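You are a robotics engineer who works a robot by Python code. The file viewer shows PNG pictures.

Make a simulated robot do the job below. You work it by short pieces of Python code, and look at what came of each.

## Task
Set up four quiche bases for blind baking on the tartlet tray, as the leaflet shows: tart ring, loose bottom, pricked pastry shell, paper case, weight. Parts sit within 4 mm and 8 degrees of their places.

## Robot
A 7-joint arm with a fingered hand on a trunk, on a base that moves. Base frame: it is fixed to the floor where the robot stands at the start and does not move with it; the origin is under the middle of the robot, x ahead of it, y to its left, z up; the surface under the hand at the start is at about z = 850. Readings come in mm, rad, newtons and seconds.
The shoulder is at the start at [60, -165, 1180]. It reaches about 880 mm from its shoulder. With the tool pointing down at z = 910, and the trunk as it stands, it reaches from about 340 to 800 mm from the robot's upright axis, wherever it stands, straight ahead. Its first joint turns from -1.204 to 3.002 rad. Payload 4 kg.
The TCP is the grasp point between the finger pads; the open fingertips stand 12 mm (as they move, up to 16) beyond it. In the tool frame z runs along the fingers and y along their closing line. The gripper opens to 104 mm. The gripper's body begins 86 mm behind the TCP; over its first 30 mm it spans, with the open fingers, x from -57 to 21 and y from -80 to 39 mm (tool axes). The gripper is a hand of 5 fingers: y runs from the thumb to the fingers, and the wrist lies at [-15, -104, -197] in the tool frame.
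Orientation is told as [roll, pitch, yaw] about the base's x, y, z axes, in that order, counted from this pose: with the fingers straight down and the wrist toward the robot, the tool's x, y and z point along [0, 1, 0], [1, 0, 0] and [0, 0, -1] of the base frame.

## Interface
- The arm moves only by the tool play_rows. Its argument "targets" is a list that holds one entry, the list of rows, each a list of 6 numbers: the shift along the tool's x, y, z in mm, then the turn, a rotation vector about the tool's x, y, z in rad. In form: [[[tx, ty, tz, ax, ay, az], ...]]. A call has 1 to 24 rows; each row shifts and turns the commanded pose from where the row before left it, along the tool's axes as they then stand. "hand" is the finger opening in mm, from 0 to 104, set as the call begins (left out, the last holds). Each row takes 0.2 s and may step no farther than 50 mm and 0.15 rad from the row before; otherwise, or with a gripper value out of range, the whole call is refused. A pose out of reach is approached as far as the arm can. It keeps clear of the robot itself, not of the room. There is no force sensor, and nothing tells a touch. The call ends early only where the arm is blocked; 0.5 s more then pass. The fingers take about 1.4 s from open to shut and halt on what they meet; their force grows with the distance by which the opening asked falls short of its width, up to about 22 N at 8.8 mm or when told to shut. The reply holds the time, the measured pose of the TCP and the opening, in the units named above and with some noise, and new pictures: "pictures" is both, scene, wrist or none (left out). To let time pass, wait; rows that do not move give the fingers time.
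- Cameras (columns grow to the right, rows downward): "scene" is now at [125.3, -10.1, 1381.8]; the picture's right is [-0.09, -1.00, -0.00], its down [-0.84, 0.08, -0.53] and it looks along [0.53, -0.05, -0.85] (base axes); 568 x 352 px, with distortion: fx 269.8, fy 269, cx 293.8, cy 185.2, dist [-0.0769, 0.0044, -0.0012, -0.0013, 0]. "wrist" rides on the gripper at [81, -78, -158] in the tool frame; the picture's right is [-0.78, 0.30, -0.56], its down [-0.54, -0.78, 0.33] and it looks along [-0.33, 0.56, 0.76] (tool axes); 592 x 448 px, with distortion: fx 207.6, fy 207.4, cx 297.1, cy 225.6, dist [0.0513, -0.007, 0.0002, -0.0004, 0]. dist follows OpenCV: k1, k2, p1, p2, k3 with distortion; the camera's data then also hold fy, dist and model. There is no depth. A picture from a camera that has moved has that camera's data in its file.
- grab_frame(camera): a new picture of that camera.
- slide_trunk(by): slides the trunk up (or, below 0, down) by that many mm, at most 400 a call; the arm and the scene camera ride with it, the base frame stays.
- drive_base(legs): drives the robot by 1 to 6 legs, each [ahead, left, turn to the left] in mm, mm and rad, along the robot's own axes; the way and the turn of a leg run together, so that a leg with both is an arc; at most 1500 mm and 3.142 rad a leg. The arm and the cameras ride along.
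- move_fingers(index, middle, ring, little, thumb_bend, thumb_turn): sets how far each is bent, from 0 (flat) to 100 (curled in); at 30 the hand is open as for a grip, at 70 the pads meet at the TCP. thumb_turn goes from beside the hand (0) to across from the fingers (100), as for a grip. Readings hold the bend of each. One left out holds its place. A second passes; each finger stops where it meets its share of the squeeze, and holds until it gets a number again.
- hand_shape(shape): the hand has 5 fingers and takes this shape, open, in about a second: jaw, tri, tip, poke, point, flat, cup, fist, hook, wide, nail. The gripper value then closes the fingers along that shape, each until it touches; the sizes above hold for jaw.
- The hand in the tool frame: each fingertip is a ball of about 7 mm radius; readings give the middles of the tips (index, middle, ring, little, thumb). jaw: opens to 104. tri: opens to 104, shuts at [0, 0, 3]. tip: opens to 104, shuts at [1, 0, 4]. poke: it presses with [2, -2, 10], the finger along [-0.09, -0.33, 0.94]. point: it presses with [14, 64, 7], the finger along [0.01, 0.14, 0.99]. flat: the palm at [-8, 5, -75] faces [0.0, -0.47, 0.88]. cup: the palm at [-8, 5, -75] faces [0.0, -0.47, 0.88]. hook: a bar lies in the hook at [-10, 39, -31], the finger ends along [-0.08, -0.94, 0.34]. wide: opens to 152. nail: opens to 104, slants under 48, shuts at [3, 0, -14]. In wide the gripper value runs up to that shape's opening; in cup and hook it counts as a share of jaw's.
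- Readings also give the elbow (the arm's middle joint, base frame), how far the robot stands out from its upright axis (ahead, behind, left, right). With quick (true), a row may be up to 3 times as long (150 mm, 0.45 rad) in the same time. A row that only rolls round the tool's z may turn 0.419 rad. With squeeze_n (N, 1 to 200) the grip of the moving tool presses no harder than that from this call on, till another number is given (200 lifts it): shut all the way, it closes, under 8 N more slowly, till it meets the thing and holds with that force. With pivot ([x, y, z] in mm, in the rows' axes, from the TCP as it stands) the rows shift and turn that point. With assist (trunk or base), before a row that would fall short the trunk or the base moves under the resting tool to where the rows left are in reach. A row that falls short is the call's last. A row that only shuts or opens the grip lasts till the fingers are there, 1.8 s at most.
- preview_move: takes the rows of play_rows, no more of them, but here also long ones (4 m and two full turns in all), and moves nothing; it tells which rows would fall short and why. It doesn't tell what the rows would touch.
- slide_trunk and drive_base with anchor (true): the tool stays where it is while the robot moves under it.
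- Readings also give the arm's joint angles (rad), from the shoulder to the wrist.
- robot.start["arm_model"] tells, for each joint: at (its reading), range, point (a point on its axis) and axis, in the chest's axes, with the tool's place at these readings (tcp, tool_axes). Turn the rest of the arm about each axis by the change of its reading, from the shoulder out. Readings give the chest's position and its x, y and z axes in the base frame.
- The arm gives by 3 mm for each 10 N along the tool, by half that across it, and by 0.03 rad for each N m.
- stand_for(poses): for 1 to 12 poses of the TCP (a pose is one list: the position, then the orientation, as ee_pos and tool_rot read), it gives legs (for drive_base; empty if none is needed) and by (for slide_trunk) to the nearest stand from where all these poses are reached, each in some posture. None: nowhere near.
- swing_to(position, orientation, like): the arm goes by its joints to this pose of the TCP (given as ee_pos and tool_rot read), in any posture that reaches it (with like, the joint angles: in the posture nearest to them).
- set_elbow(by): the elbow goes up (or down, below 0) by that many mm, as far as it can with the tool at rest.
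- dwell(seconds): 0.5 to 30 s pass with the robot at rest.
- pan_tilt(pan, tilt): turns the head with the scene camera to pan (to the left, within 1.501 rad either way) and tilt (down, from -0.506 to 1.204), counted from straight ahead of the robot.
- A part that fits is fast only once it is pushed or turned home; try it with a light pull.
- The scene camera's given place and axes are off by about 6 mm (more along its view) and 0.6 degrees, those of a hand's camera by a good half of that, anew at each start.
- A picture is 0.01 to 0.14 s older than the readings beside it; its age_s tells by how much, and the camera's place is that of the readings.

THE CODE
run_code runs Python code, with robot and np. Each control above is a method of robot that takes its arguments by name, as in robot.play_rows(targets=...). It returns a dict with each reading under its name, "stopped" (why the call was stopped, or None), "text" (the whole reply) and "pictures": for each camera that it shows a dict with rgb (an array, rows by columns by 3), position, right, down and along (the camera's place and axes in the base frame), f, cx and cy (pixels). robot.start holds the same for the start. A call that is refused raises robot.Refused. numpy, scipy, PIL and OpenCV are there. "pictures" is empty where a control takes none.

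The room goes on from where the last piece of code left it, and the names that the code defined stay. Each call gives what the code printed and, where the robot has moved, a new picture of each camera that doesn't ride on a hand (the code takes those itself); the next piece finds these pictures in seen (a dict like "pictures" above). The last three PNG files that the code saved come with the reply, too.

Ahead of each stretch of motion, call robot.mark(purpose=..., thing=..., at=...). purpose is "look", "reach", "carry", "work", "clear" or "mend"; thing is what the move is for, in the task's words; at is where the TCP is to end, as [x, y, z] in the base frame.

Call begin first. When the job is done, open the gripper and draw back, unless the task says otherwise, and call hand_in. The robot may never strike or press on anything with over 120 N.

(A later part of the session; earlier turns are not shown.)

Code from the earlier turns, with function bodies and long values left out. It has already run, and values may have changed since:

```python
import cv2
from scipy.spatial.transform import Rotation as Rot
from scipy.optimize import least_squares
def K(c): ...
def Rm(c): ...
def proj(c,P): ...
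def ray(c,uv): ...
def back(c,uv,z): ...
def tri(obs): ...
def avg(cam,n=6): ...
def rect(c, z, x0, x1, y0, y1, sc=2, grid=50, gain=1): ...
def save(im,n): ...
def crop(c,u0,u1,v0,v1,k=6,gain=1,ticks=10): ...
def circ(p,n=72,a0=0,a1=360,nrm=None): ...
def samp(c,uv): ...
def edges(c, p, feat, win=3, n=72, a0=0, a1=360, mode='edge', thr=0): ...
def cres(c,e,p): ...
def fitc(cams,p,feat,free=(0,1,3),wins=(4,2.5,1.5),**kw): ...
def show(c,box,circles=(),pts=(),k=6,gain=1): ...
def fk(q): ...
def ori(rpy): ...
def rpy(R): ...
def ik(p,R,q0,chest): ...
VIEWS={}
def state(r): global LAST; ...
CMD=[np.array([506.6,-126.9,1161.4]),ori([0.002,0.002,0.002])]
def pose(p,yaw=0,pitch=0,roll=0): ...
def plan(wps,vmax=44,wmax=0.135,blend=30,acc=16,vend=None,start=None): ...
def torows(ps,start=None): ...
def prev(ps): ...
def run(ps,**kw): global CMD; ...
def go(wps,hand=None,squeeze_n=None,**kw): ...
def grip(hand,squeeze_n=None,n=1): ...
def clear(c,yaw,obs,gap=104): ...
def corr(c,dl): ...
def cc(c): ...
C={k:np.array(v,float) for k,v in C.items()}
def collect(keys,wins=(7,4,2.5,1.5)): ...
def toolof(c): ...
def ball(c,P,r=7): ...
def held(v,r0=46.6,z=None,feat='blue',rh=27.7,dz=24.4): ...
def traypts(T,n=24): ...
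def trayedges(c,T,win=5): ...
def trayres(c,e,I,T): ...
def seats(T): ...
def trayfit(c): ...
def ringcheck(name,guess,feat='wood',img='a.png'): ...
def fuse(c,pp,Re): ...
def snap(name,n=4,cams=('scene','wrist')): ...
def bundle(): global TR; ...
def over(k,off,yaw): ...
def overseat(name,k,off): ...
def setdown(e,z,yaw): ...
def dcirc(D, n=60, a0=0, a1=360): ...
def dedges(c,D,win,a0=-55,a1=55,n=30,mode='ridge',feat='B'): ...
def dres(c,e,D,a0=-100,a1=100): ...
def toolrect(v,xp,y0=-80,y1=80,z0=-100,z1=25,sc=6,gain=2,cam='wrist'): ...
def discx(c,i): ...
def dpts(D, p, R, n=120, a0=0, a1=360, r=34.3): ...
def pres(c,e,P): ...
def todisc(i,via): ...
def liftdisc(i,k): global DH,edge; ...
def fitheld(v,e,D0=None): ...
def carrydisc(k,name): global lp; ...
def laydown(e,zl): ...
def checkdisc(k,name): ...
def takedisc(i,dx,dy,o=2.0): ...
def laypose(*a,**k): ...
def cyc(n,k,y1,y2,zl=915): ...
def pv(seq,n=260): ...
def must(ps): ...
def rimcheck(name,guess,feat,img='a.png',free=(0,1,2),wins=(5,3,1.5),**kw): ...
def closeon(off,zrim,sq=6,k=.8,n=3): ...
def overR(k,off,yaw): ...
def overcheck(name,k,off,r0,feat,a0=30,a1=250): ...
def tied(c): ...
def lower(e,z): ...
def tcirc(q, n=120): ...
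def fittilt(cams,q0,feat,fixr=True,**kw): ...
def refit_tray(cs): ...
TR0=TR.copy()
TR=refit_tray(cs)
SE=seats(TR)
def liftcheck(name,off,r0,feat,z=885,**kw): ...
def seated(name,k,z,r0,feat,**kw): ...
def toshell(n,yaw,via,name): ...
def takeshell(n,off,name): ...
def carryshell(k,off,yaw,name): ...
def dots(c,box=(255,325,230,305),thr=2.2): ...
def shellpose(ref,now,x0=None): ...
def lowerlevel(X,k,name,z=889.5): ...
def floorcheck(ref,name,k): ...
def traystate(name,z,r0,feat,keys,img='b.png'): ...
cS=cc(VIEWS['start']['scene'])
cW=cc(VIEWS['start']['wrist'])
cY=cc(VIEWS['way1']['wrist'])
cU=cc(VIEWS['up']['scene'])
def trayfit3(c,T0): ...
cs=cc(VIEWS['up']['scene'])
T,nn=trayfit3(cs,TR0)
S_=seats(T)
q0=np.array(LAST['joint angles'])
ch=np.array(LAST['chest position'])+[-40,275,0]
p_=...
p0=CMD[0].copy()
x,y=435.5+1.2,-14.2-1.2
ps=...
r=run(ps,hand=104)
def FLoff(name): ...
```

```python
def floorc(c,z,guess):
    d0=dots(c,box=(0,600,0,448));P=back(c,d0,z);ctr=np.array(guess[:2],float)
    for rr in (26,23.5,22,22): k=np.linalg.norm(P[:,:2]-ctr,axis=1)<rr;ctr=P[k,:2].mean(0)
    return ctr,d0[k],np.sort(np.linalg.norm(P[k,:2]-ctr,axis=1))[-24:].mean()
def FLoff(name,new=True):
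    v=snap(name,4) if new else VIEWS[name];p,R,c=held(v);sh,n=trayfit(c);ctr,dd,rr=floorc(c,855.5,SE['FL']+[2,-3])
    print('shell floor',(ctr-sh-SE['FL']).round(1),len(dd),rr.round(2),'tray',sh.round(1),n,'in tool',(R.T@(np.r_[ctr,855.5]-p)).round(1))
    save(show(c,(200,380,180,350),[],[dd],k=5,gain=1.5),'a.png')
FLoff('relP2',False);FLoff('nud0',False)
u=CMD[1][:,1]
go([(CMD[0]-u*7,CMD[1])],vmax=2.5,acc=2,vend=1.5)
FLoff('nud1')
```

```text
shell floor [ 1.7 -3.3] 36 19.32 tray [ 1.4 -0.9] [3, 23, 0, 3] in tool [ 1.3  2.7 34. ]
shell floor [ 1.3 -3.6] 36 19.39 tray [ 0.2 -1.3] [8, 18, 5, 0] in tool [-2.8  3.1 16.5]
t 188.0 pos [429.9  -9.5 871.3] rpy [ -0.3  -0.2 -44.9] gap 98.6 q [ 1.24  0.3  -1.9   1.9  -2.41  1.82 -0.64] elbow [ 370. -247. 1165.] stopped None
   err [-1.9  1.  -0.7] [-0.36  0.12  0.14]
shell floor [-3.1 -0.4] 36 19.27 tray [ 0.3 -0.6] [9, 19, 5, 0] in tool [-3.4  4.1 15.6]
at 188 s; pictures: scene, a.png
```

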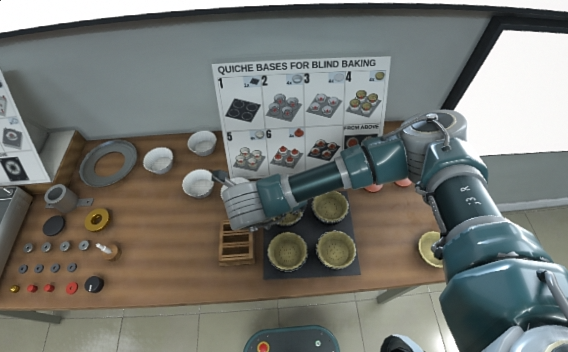

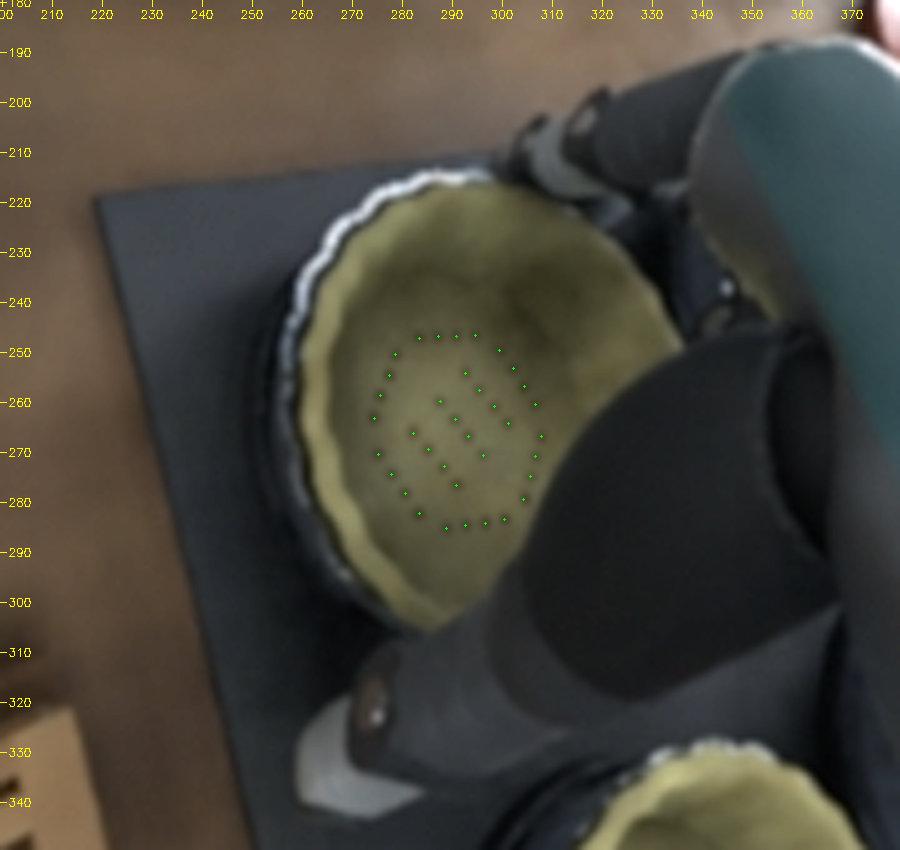

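```python
go([(CMD[0]+u*4.5,CMD[1])],vmax=2.5,acc=2,vend=1.5)
FLoff('nud2')
p,R,c=held(VIEWS['nud2']);sh,n=trayfit(c)
q,E,m=fitc([c],[*(SE['FL']+sh),875.4,45.7],'B',mode='ridge',free=(0,1),wins=(4,2.5,2),a0=-10,a1=110);print('ring',(q[:2]-sh-SE['FL']).round(1),m)
for nm in ['nud0','nud1']:
    p,R,c_=held(VIEWS[nm]);s2,n=trayfit(c_);q2,E2,m=fitc([c_],[*(SE['FL']+s2),875.4,45.7],'B',mode='ridge',free=(0,1),wins=(4,2.5,2),a0=-10,a1=110);print(nm,'ring',(q2[:2]-s2-SE['FL']).round(1),m)
save(show(c,(200,380,180,350),[q],E,k=5,gain=1.5),'b.png')
```

```text
t 188.8 pos [431.9 -12.3 871.5] rpy [ -0.2  -0.2 -44.9] gap 97.4 q [ 1.31  0.28 -1.98  1.9  -2.35  1.76 -0.58] elbow [ 379. -242. 1188.] stopped None
   err [-3.   1.3 -0.5] [-0.28  0.04  0.14]
shell floor [-3.2 -0.4] 36 19.26 tray [ 0.7 -0.9] [9, 18, 5, 0] in tool [-3.4  1.5 15.6]
ring [-2.6  0.4] 0.3451195334597421
nud0 ring [ 0.5 -1.5] 0.3530808774369445
nud1 ring [-2.6  0.4] 0.29389157060396565
at 190 s; pictures: scene, a.png, b.png
```

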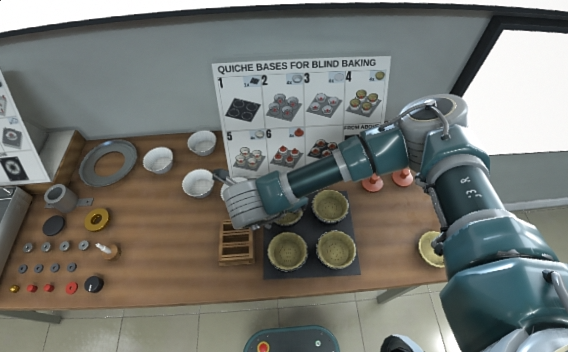

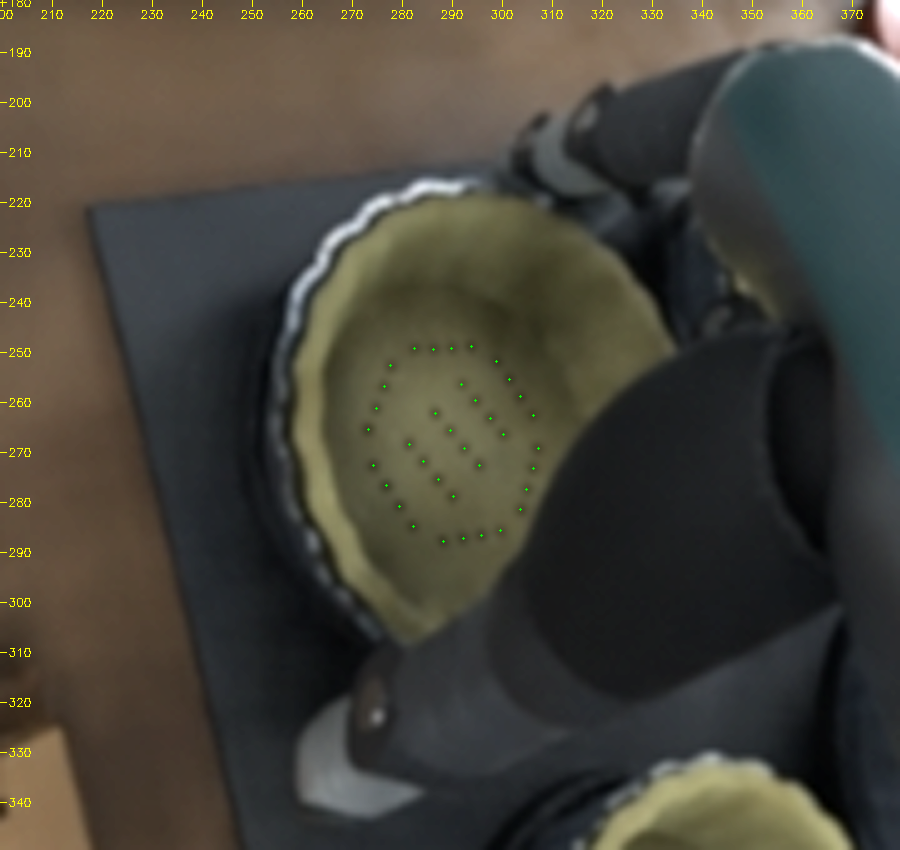

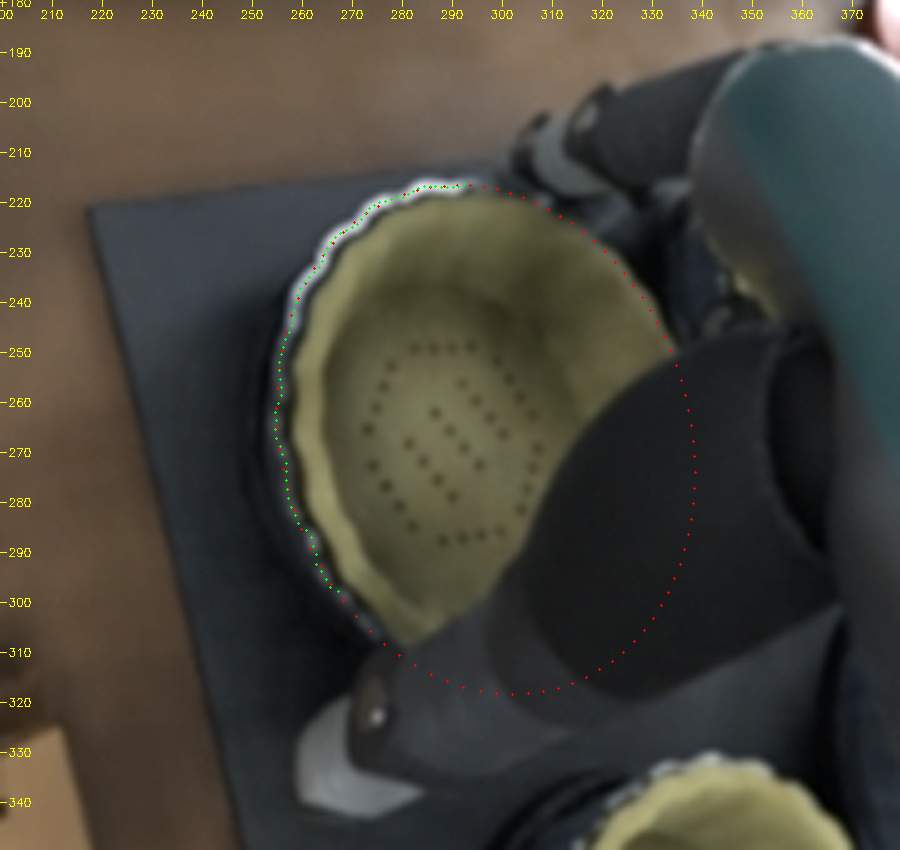

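```python
w_=np.array([.8,-.6,0])
go([(CMD[0]+w_*6.5,CMD[1])],vmax=2.5,acc=2,vend=1.5)
FLoff('nud3')
```

```text
t 193.5 pos [439.5 -15.1 870.9] rpy [ -0.3  -0.2 -44.9] gap 97.4 q [ 1.32  0.3  -1.98  1.89 -2.35  1.75 -0.6 ] elbow [ 378. -246. 1191.] stopped None
   err [-0.6  2.4 -1.1] [-0.36  0.12  0.14]
shell floor [ 0.9 -1.1] 32 17.65 tray [ 0.3 -0.6] [8, 17, 4, 0] in tool [-2.8 -2.9 15.4]
at 195 s; pictures: scene, a.png
```

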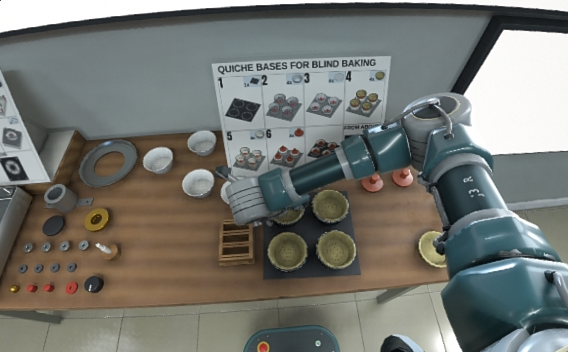

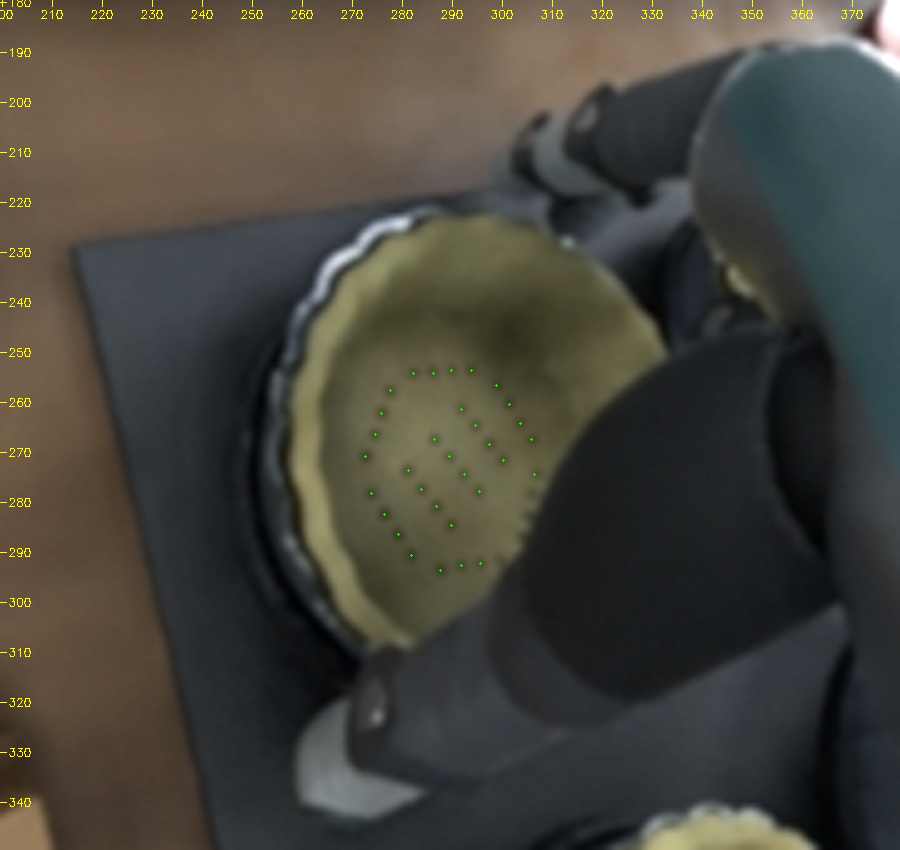

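```python
def floorc(c,z,guess):
    d0=dots(c,box=(0,600,0,448));P=back(c,d0,z);ctr=np.array(guess[:2],float)
    for rr in (26,23.5,22): k=np.linalg.norm(P[:,:2]-ctr,axis=1)<rr;ctr=P[k,:2].mean(0)
    for i in range(2): j=np.argsort(np.linalg.norm(P[:,:2]-ctr,axis=1))[:12];ctr=P[j,:2].mean(0)
    return ctr,d0[j],np.float64(0)
FLoff('nud2',False);FLoff('nud3',False)
p0=CMD[0]-w_*3.5
robot.mark(purpose='clear',thing='tart ring with its shell',at=[p0[0],p0[1],925])
ps=plan([(p0+[0,0,2],CMD[1]),pose([p0[0],p0[1],905],-45),pose([p0[0]+4,p0[1]+12,928],-35)],blend=4,vmax=20,acc=4,vend=12);must(ps);run(ps)
robot.mark(purpose='reach',thing='paper case',at=[526,213,872])
r=robot.drive_base(legs=[[-35,265,0]]);state(r);print(r['robot x, y, heading'],r['chest position'],r['chest axes'])
CMD=[np.array(r['ee_pos']),ori(r['tool_rot'])]
v=snap('drv1',6);cs=cc(v['scene']);T=refit_tray(cs);print((T-TR).round(3))
res=[]
for n in ['c0','c1','c2','c3']:
    q,E,m=fitc([cs],C[n],'B',wins=(3,2,1.5));print(n,(q-C[n]).round(1),m.round(2));res.append(q)
traystate('drv1',877,44.5,'yel',['FL','FR','NL','NR'])
save(crop(v['wrist'],0,592,0,448,2,gain=1.2,ticks=50),'a.png')
```

```text
shell floor [-3.2 -0.4] 12 0.0 tray [ 0.7 -0.9] [9, 18, 5, 0] in tool [-3.4  1.5 15.6]
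shell floor [-1.1 -2.4] 12 0.0 tray [ 0.3 -0.6] [8, 17, 4, 0] in tool [-5.1 -3.4 15.4]
6 every row is in reach
t 196.8 pos [437.9  -4.3 927.4] rpy [ -0.1  -0.1 -35.2] gap 97.4 q [ 1.48  0.3  -2.    2.02 -2.28  1.71 -0.69] elbow [ 388. -249. 1244.] stopped None
   err [-3.4 -0.9 -0.6] [-0.16 -0.03 -0.18]
t 199.0 pos [402.4 260.3 926.3] rpy [ -0.1  -0.1 -35.1] gap 97.4 q [ 1.48  0.3  -2.    2.02 -2.28  1.71 -0.68] elbow [ 354.   15. 1242.] stopped None
[-35.5, 264.9, 0.004] [-32.5, 260.3, 1281.4] [[1.0, 0.0033, -0.0027], [-0.0033, 1.0, 0.0026], [0.0028, -0.0026, 1.0]]
tray [375.429 -67.544  -0.034 848.274 112.945] [7, 24, 22, 4]
[-0.19   0.115  0.001  0.     0.   ]
c0 [-0.5 -0.1  0.  -0.2] 0.12
c1 [ 4.4  4.   0.  -7.2] 0.3
c2 [0.3 0.4 0.  0.1] 0.12
c3 [-0.1  0.4  0.   0.1] 0.13
tray [375.429 -67.544  -0.034 848.274 112.945] [7, 24, 22, 4]
FL [-1.  -2.2] 44.9 0.15 72
FR [ 0.1 -0.8] 44.9 0.11 72
NL [ 0.8 -1.9] 44.6 0.11 72
NR [-1.4 -2.1] 44.6 0.15 58
at 201 s; pictures: scene, b.png, a.png
```

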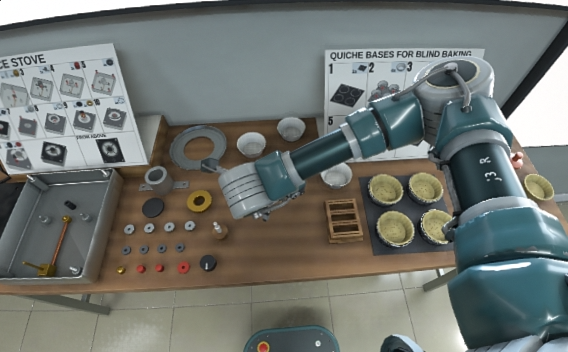

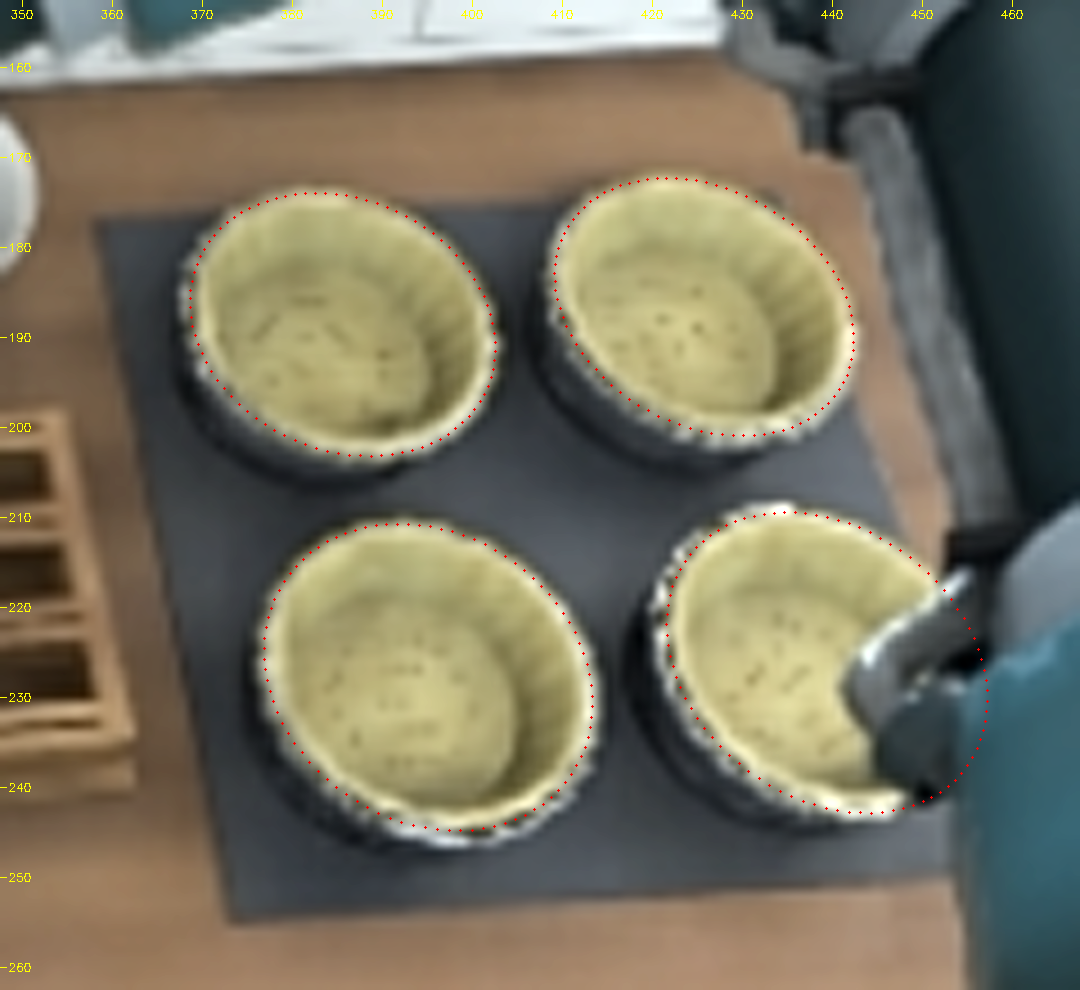

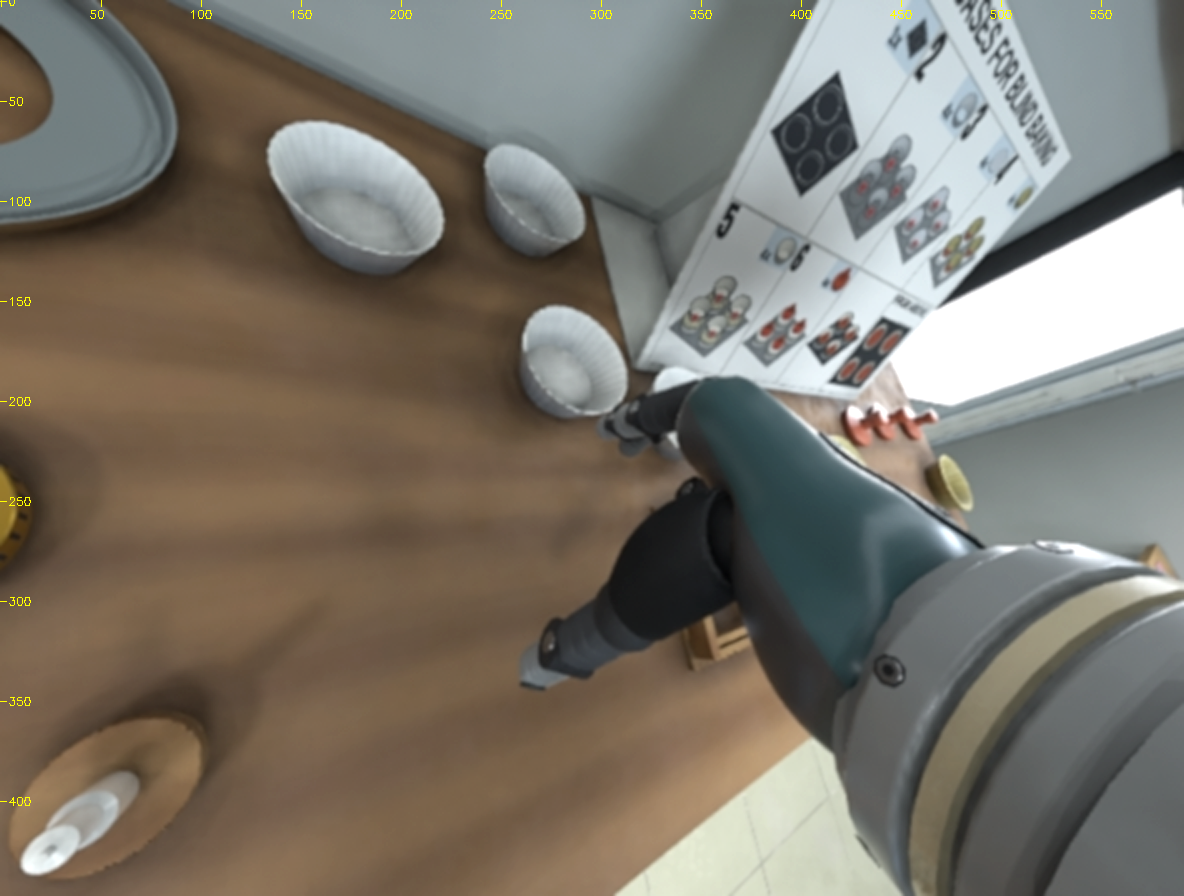

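```python
ZC=872
SO={'FL':(-1,-1.9),'FR':(.1,-.5),'NL':(.9,-1.5),'NR':(-1.3,-1.8)}
RC={k:SE[k]+np.array(SO[k])*.6 for k in SE}
def tocase(n,yaw,via,name,hand=100):
    x,y=C[n][:2]+[0.8,-1.0]
    ps=plan(via+[pose([x,y,908],yaw),pose([x,y,ZC],yaw)],blend=16,vend=6);must(ps)
    robot.mark(purpose='reach',thing='paper case',at=[x,y,ZC])
    run(ps,hand=hand)
    return rimcheck(name,C[n],'B',thr=8)
off=tocase('c1',-15,[pose([500,222,925],-18)],'atC0')
```

```text
8 every row is in reach
t 205.1 pos [524.9 215.2 872.2] rpy [  0.    0.2 -15. ] gap 98.2 q [ 1.48  0.44 -2.1   1.71 -2.47  1.16 -1.19] elbow [ 336.  -30. 1243.] stopped None
   err [-1.7  2.9  0.2] [ 0.04  0.17 -0.01]
rim [526.8 211.6 876.1  42.7] 0.19 in tool [-3.4  2.9 -4.1]
at 205 s; pictures: scene, a.png
```

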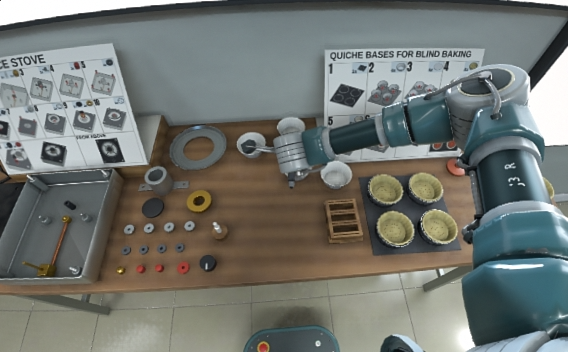

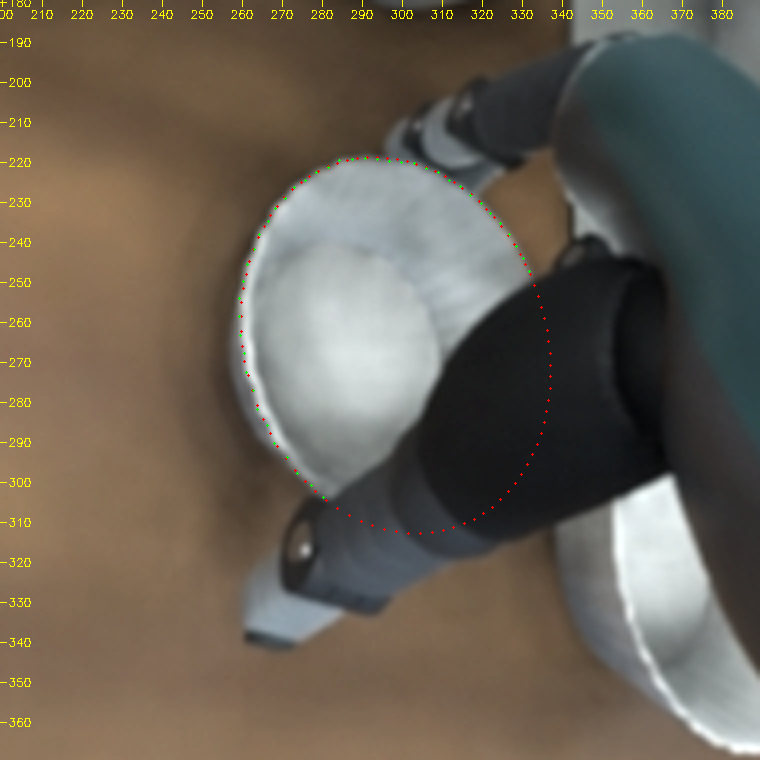

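```python
def takecase(n,off,name,hand=76):
    assert abs(off[0])<6 and abs(off[1]-2)<5 and -9<off[2]<-1.5,'place'
    d_=np.array([off[0]*.9,(off[1]-2)*.7,np.clip((off[2]+5)*.7,-1,2.5)])
    if np.linalg.norm(d_)>1.5: r=run([(CMD[0]+CMD[1]@d_,CMD[1])]*7,hand=hand,squeeze_n=8)
    else: r=grip(hand,squeeze_n=8,n=2)
    off=rimcheck(name,C[n],'B',thr=8,img='b.png')
    print(r['fingertips'],[np.hypot(*(np.array(t[:2])-off[:2])).round(1) for t in np.array(r['fingertips'])[[0,1,4]]]);return off
off=takecase('c1',off,'gC0')
```

```text
t 206.9 pos [527.1 212.3 871.3] rpy [  0.    0.2 -15. ] gap 77.7 q [ 1.48  0.45 -2.1   1.71 -2.48  1.16 -1.2 ] elbow [ 335.  -30. 1244.] stopped None
   err [ 0.7  3.1 -0.1] [ 0.04  0.17 -0.01]
rim [529.  211.2 877.5  42.7] 0.2 in tool [-1.   2.8 -5.9]
[[9.0, 44.4, 4.3], [-9.4, 39.9, 4.5], [-24.9, -7.2, -61.0], [-35.3, -7.5, -66.8], [-0.2, -44.8, 4.5]] [np.float64(42.8), np.float64(38.1), np.float64(47.6)]
at 207 s; pictures: scene, b.png
```

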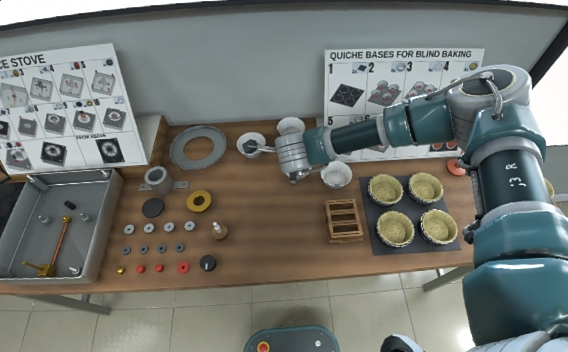

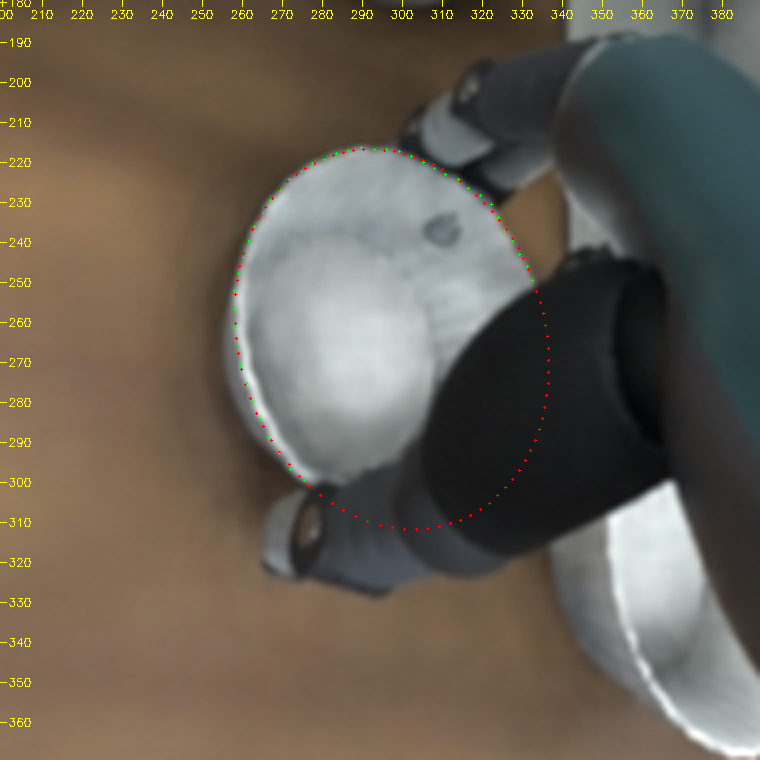

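```python
def casecheck(name,k,off):
    v=snap(name,3);p,R,c=held(v);sh,n=trayfit(c)
    q,E,m=fittilt([c],np.r_[p+R@off,42.7],'B',thr=8);Q=Rot.from_rotvec([q[5],-q[4],0]).as_matrix();bot=q[:3]+Q@[0,0,-31]
    e=(q[:2]+bot[:2])/2-sh-RC[k]
    print('rim',q[:3].round(1),'in tool',(R.T@(q[:3]-p)).round(1),'tilt',np.degrees(q[4:]).round(1),m.round(2),'tray',sh.round(1),n,'off',e.round(1),'foot off',(bot[:2]-sh-RC[k]).round(1))
    save(show(c,(190,390,180,360),[tcirc(q),[*(SE[k]+SO[k]+sh),877.3,44.7]],k=5,gain=1.2),'a.png');return e,q
def carrycase(k,off,yaw,via,name):
    p0=CMD[0].copy();sx,sy=overR(k,off,yaw)+[1.5,-1.5];y0=np.degrees(rpy(CMD[1])[2])
    ps=plan([pose([p0[0],p0[1],922],y0)]+via+[pose([sx,sy+12,925],yaw),pose([sx,sy,905],yaw)],blend=18,vmax=38,acc=6,vend=8);must(ps)
    robot.mark(purpose='carry',thing='paper case',at=[sx,sy,891.5])
    run(ps)
    return casecheck(name,k,off)
e,q=carrycase('FR',off,-20,[pose([460,130,926],-15)],'preC0')
```

```text
16 every row is in reach
t 210.6 pos [ 427.4 -123.1  906.6] rpy [ -0.1   0.1 -19.9] gap 74.8 q [ 1.59  1.45 -2.16  1.97 -2.58  0.79 -1.72] elbow [  84. -233. 1271.] stopped None
   err [-1.9  2.8  1.6] [-0.09  0.09  0.06]
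rim [ 428.5 -124.5  912.9] in tool [-1.2  1.5 -6.5] tilt [-0.9  0.2] 0.13 tray [ 0.8 -1. ] [12, 13, 0, 3] off [-2.7  2.9] foot off [-3.  3.]
at 211 s; pictures: scene, a.png
```

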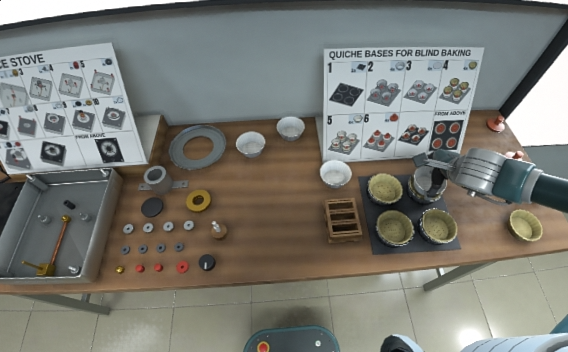

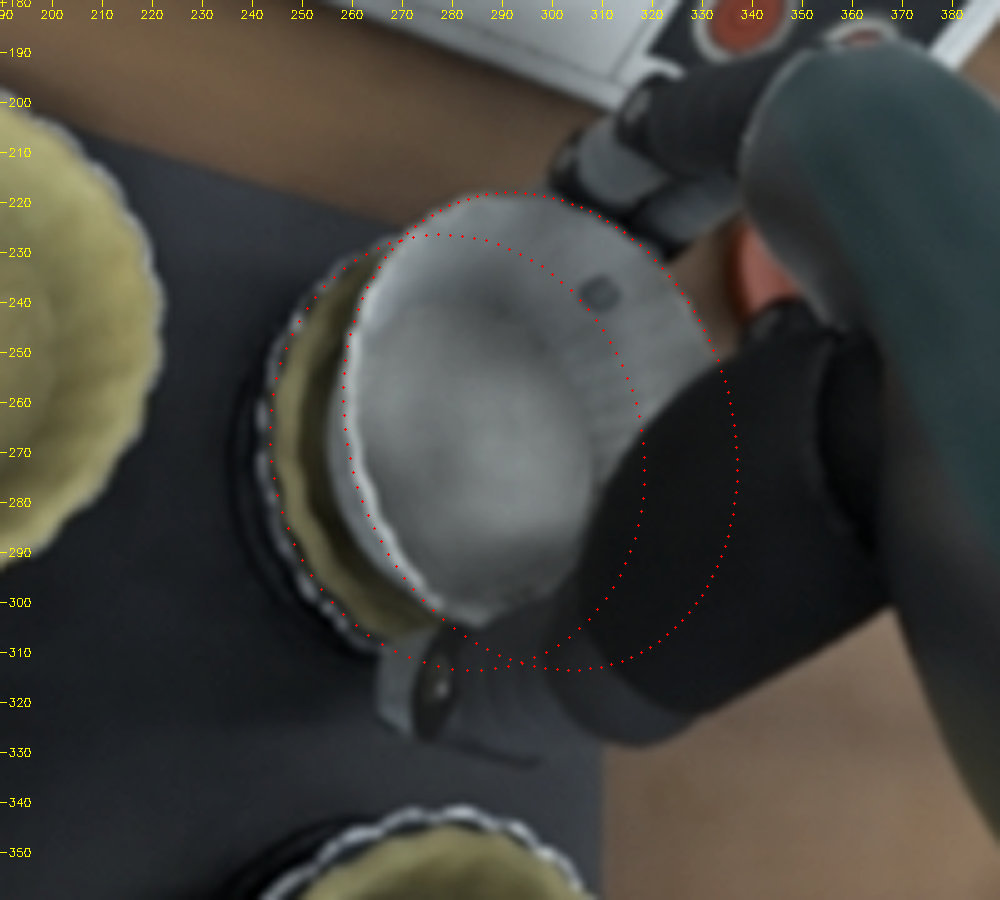

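```python
def lowercase(e,k,name,z=892.7):
    ez=np.clip(LAST['ee_pos'][2]-CMD[0][2],-1.5,1.5)
    p_=lower(e*.8,z-ez*.7);e,q=casecheck(name,k,off);return e,q
e,q=lowercase(e,'FR','lowC0')
```

```text
t 211.5 pos [ 431.4 -125.1  892.7] rpy [ -0.1  -0.3 -19.9] gap 74.8 q [ 1.56  1.42 -2.16  1.94 -2.61  0.76 -1.68] elbow [  92. -235. 1268.] stopped None
   err [-0.1  3.1  1. ] [-0.23 -0.28  0.06]
rim [ 432.7 -125.6  899.9] in tool [-1.   1.5 -6.7] tilt [-0.9 -0.3] 0.12 tray [ 0.6 -1.2] [11, 11, 0, 3] off [1.8 1.8] foot off [1.6 1.7]
at 211 s; pictures: scene, a.png
```

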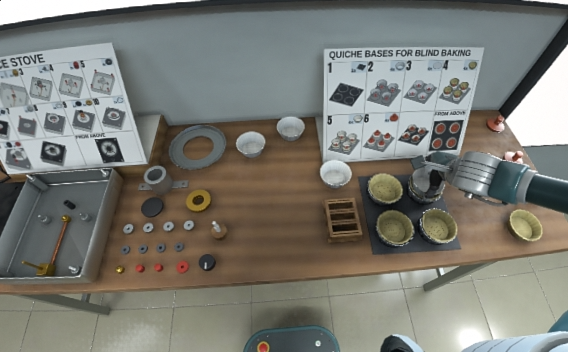

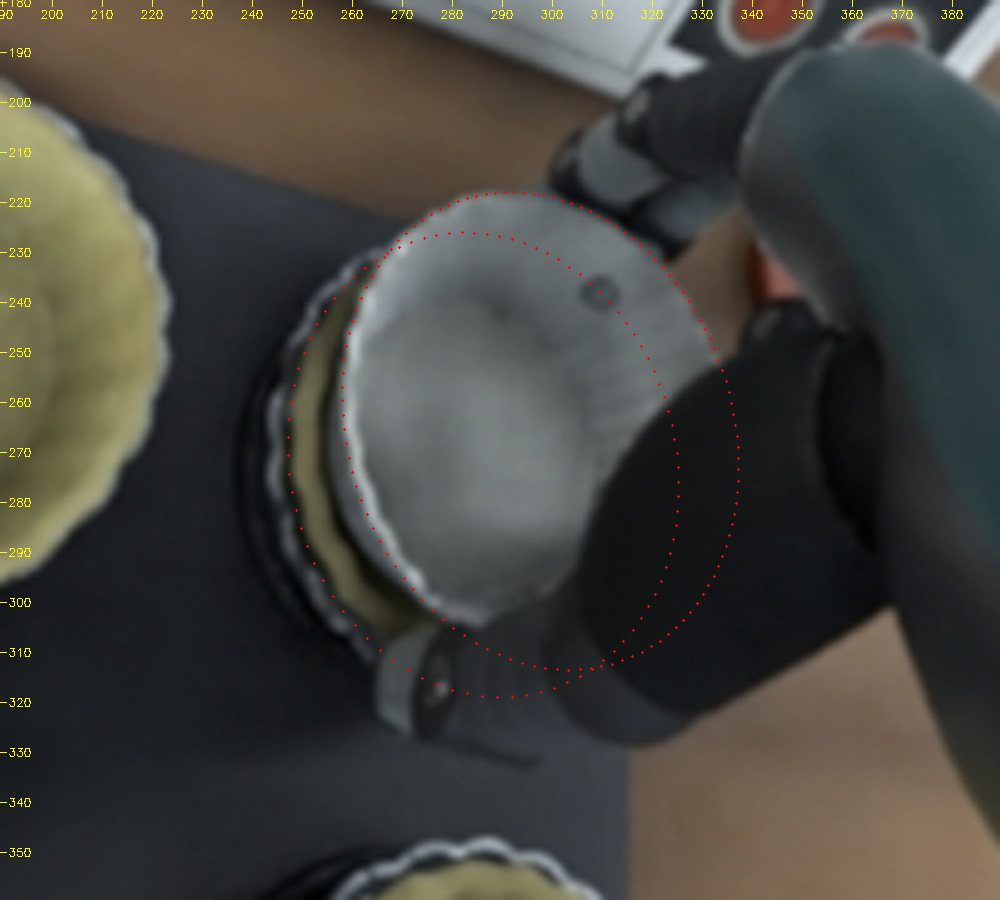

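```python
def trim(e,lim=1.6):
    if np.linalg.norm(e)>lim: run([(CMD[0]-np.r_[e*.85,0],CMD[1])])
def dropcase(k,name):
    robot.mark(purpose='clear',thing='paper case',at=[CMD[0][0],CMD[0][1],915])
    grip(98);seated(name,k,886.5,42.7,'B',thr=8)
trim(e);dropcase('FR','relC0')
```

```text
t 212.1 pos [ 431.1 -125.6  892.6] rpy [ -0.1  -0.3 -19.9] gap 74.8 q [ 1.56  1.42 -2.16  1.94 -2.62  0.76 -1.68] elbow [  91. -234. 1267.] stopped None
   err [1.2 4.2 0.9] [-0.23 -0.28  0.06]
t 213.5 pos [ 429.4 -126.4  892.8] rpy [ -0.1  -0.1 -20. ] gap 97.2 q [ 1.56  1.42 -2.17  1.94 -2.61  0.76 -1.68] elbow [  91. -234. 1267.] stopped None
   err [-0.5  3.4  1.1] [-0.09 -0.09  0.  ]
   tips [[8.3, 55.7, 3.5], [-7.5, 57.9, 3.4], [-24.8, -7.2, -55.7], [-35.3, -8.9, -61.7], [0.0, -56.8, 2.5]] bend [32.0, 32.0, 95.0, 96.0, 17.0, 99.0]
seated [ 1.2 -1.4] 885.4 [ 0.6 -0.7] 0.25 tray [ 0.9 -0.7] scene tray [-0.3  0.3]
at 214 s; pictures: scene, a.png
```

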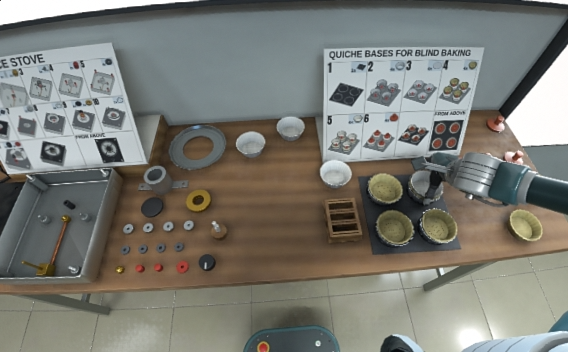

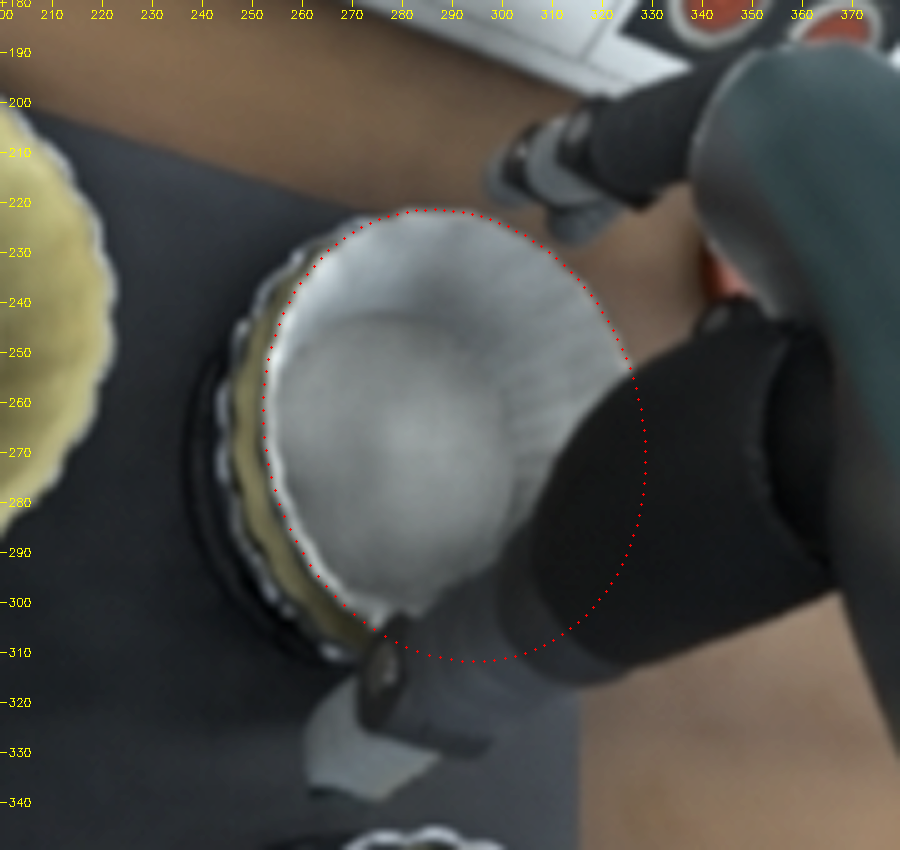

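```python
p0=CMD[0].copy()
off=tocase('c0',-58,[pose([p0[0],p0[1]+3,918],-20),pose([465,40,920],-50)],'atC1',hand=100)
off=takecase('c0',off,'gC1',hand=77)
```

```text
11 every row is in reach
t 216.7 pos [491.7 108.9 872.9] rpy [  0.    0.  -58.1] gap 99.7 q [ 1.35  0.59 -1.92  1.73 -2.34  1.58 -0.78] elbow [ 307.  -75. 1209.] stopped None
   err [0.  1.5 0.9] [ 0.   0.  -0.1]
rim [490.8 105.4 875.6  42.7] 0.21 in tool [-3.4  2.7 -3.4]
t 218.6 pos [490.4 108.3 871.7] rpy [  0.   0. -58.] gap 74.1 q [ 1.35  0.6  -1.92  1.74 -2.35  1.58 -0.78] elbow [ 309.  -76. 1212.] stopped None
   err [1.  2.9 0.8] [0.   0.   0.02]
rim [491.8 105.2 874.6  42.7] 0.28 in tool [-1.4  3.6 -2.6]
[[9.2, 43.3, 3.4], [-9.3, 42.5, 3.5], [-25.3, -6.1, -61.6], [-35.5, -6.8, -67.1], [0.1, -44.9, 3.2]] [np.float64(41.1), np.float64(39.7), np.float64(48.5)]
at 219 s; pictures: scene, a.png, b.png
```

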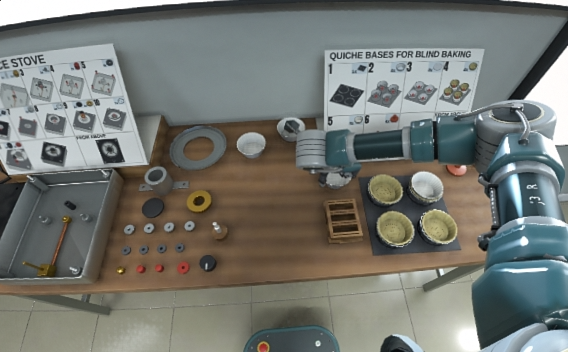

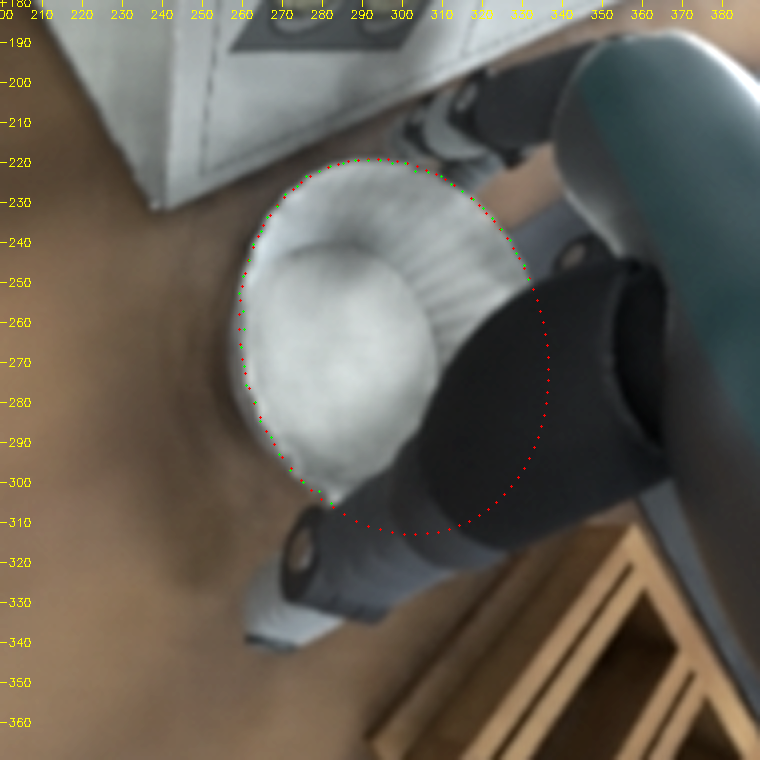

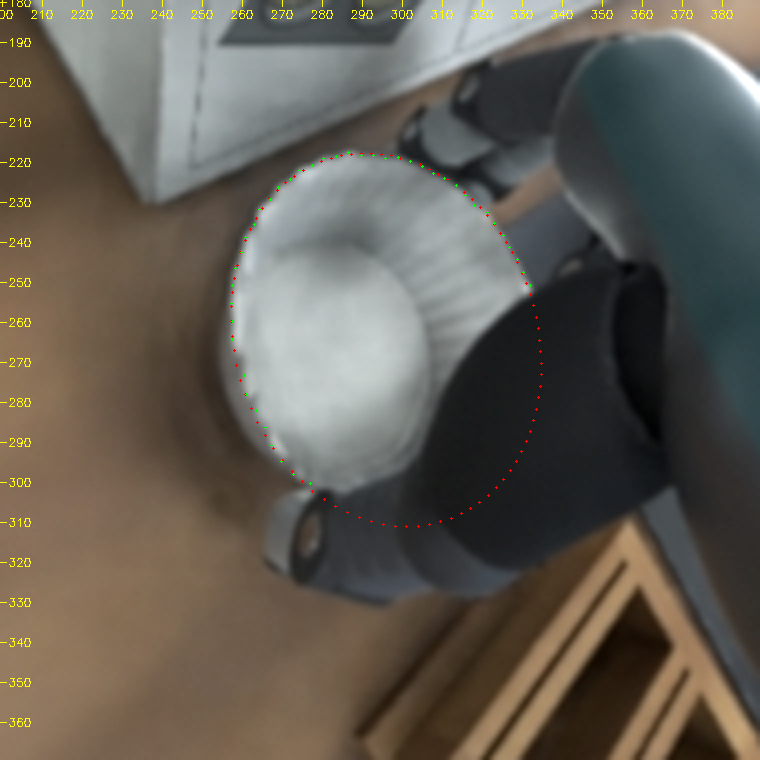

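```python
off=np.array([-1.2,2.2,-4.5])
e,q=carrycase('NR',off,-22,[pose([440,40,926],-45)],'preC1')
```

```text
14 every row is in reach
t 221.7 pos [ 316.1 -121.5  907.4] rpy [ -0.3   0.  -22.3] gap 74.7 q [ 1.46  1.74 -2.14  2.26 -2.79  0.84 -1.66] elbow [ -17. -238. 1274.] stopped None
   err [-0.3  1.2  2.4] [-0.27  0.11 -0.29]
rim [ 321.1 -125.5  902.7] in tool [-2.7  7.1  4.7] tilt [2.3 0.9] 0.26 tray [ 0.2 -0.6] [6, 24, 21, 0] off [ 5.  -1.5] foot off [ 5.6 -1.2]
at 222 s; pictures: scene, a.png
```

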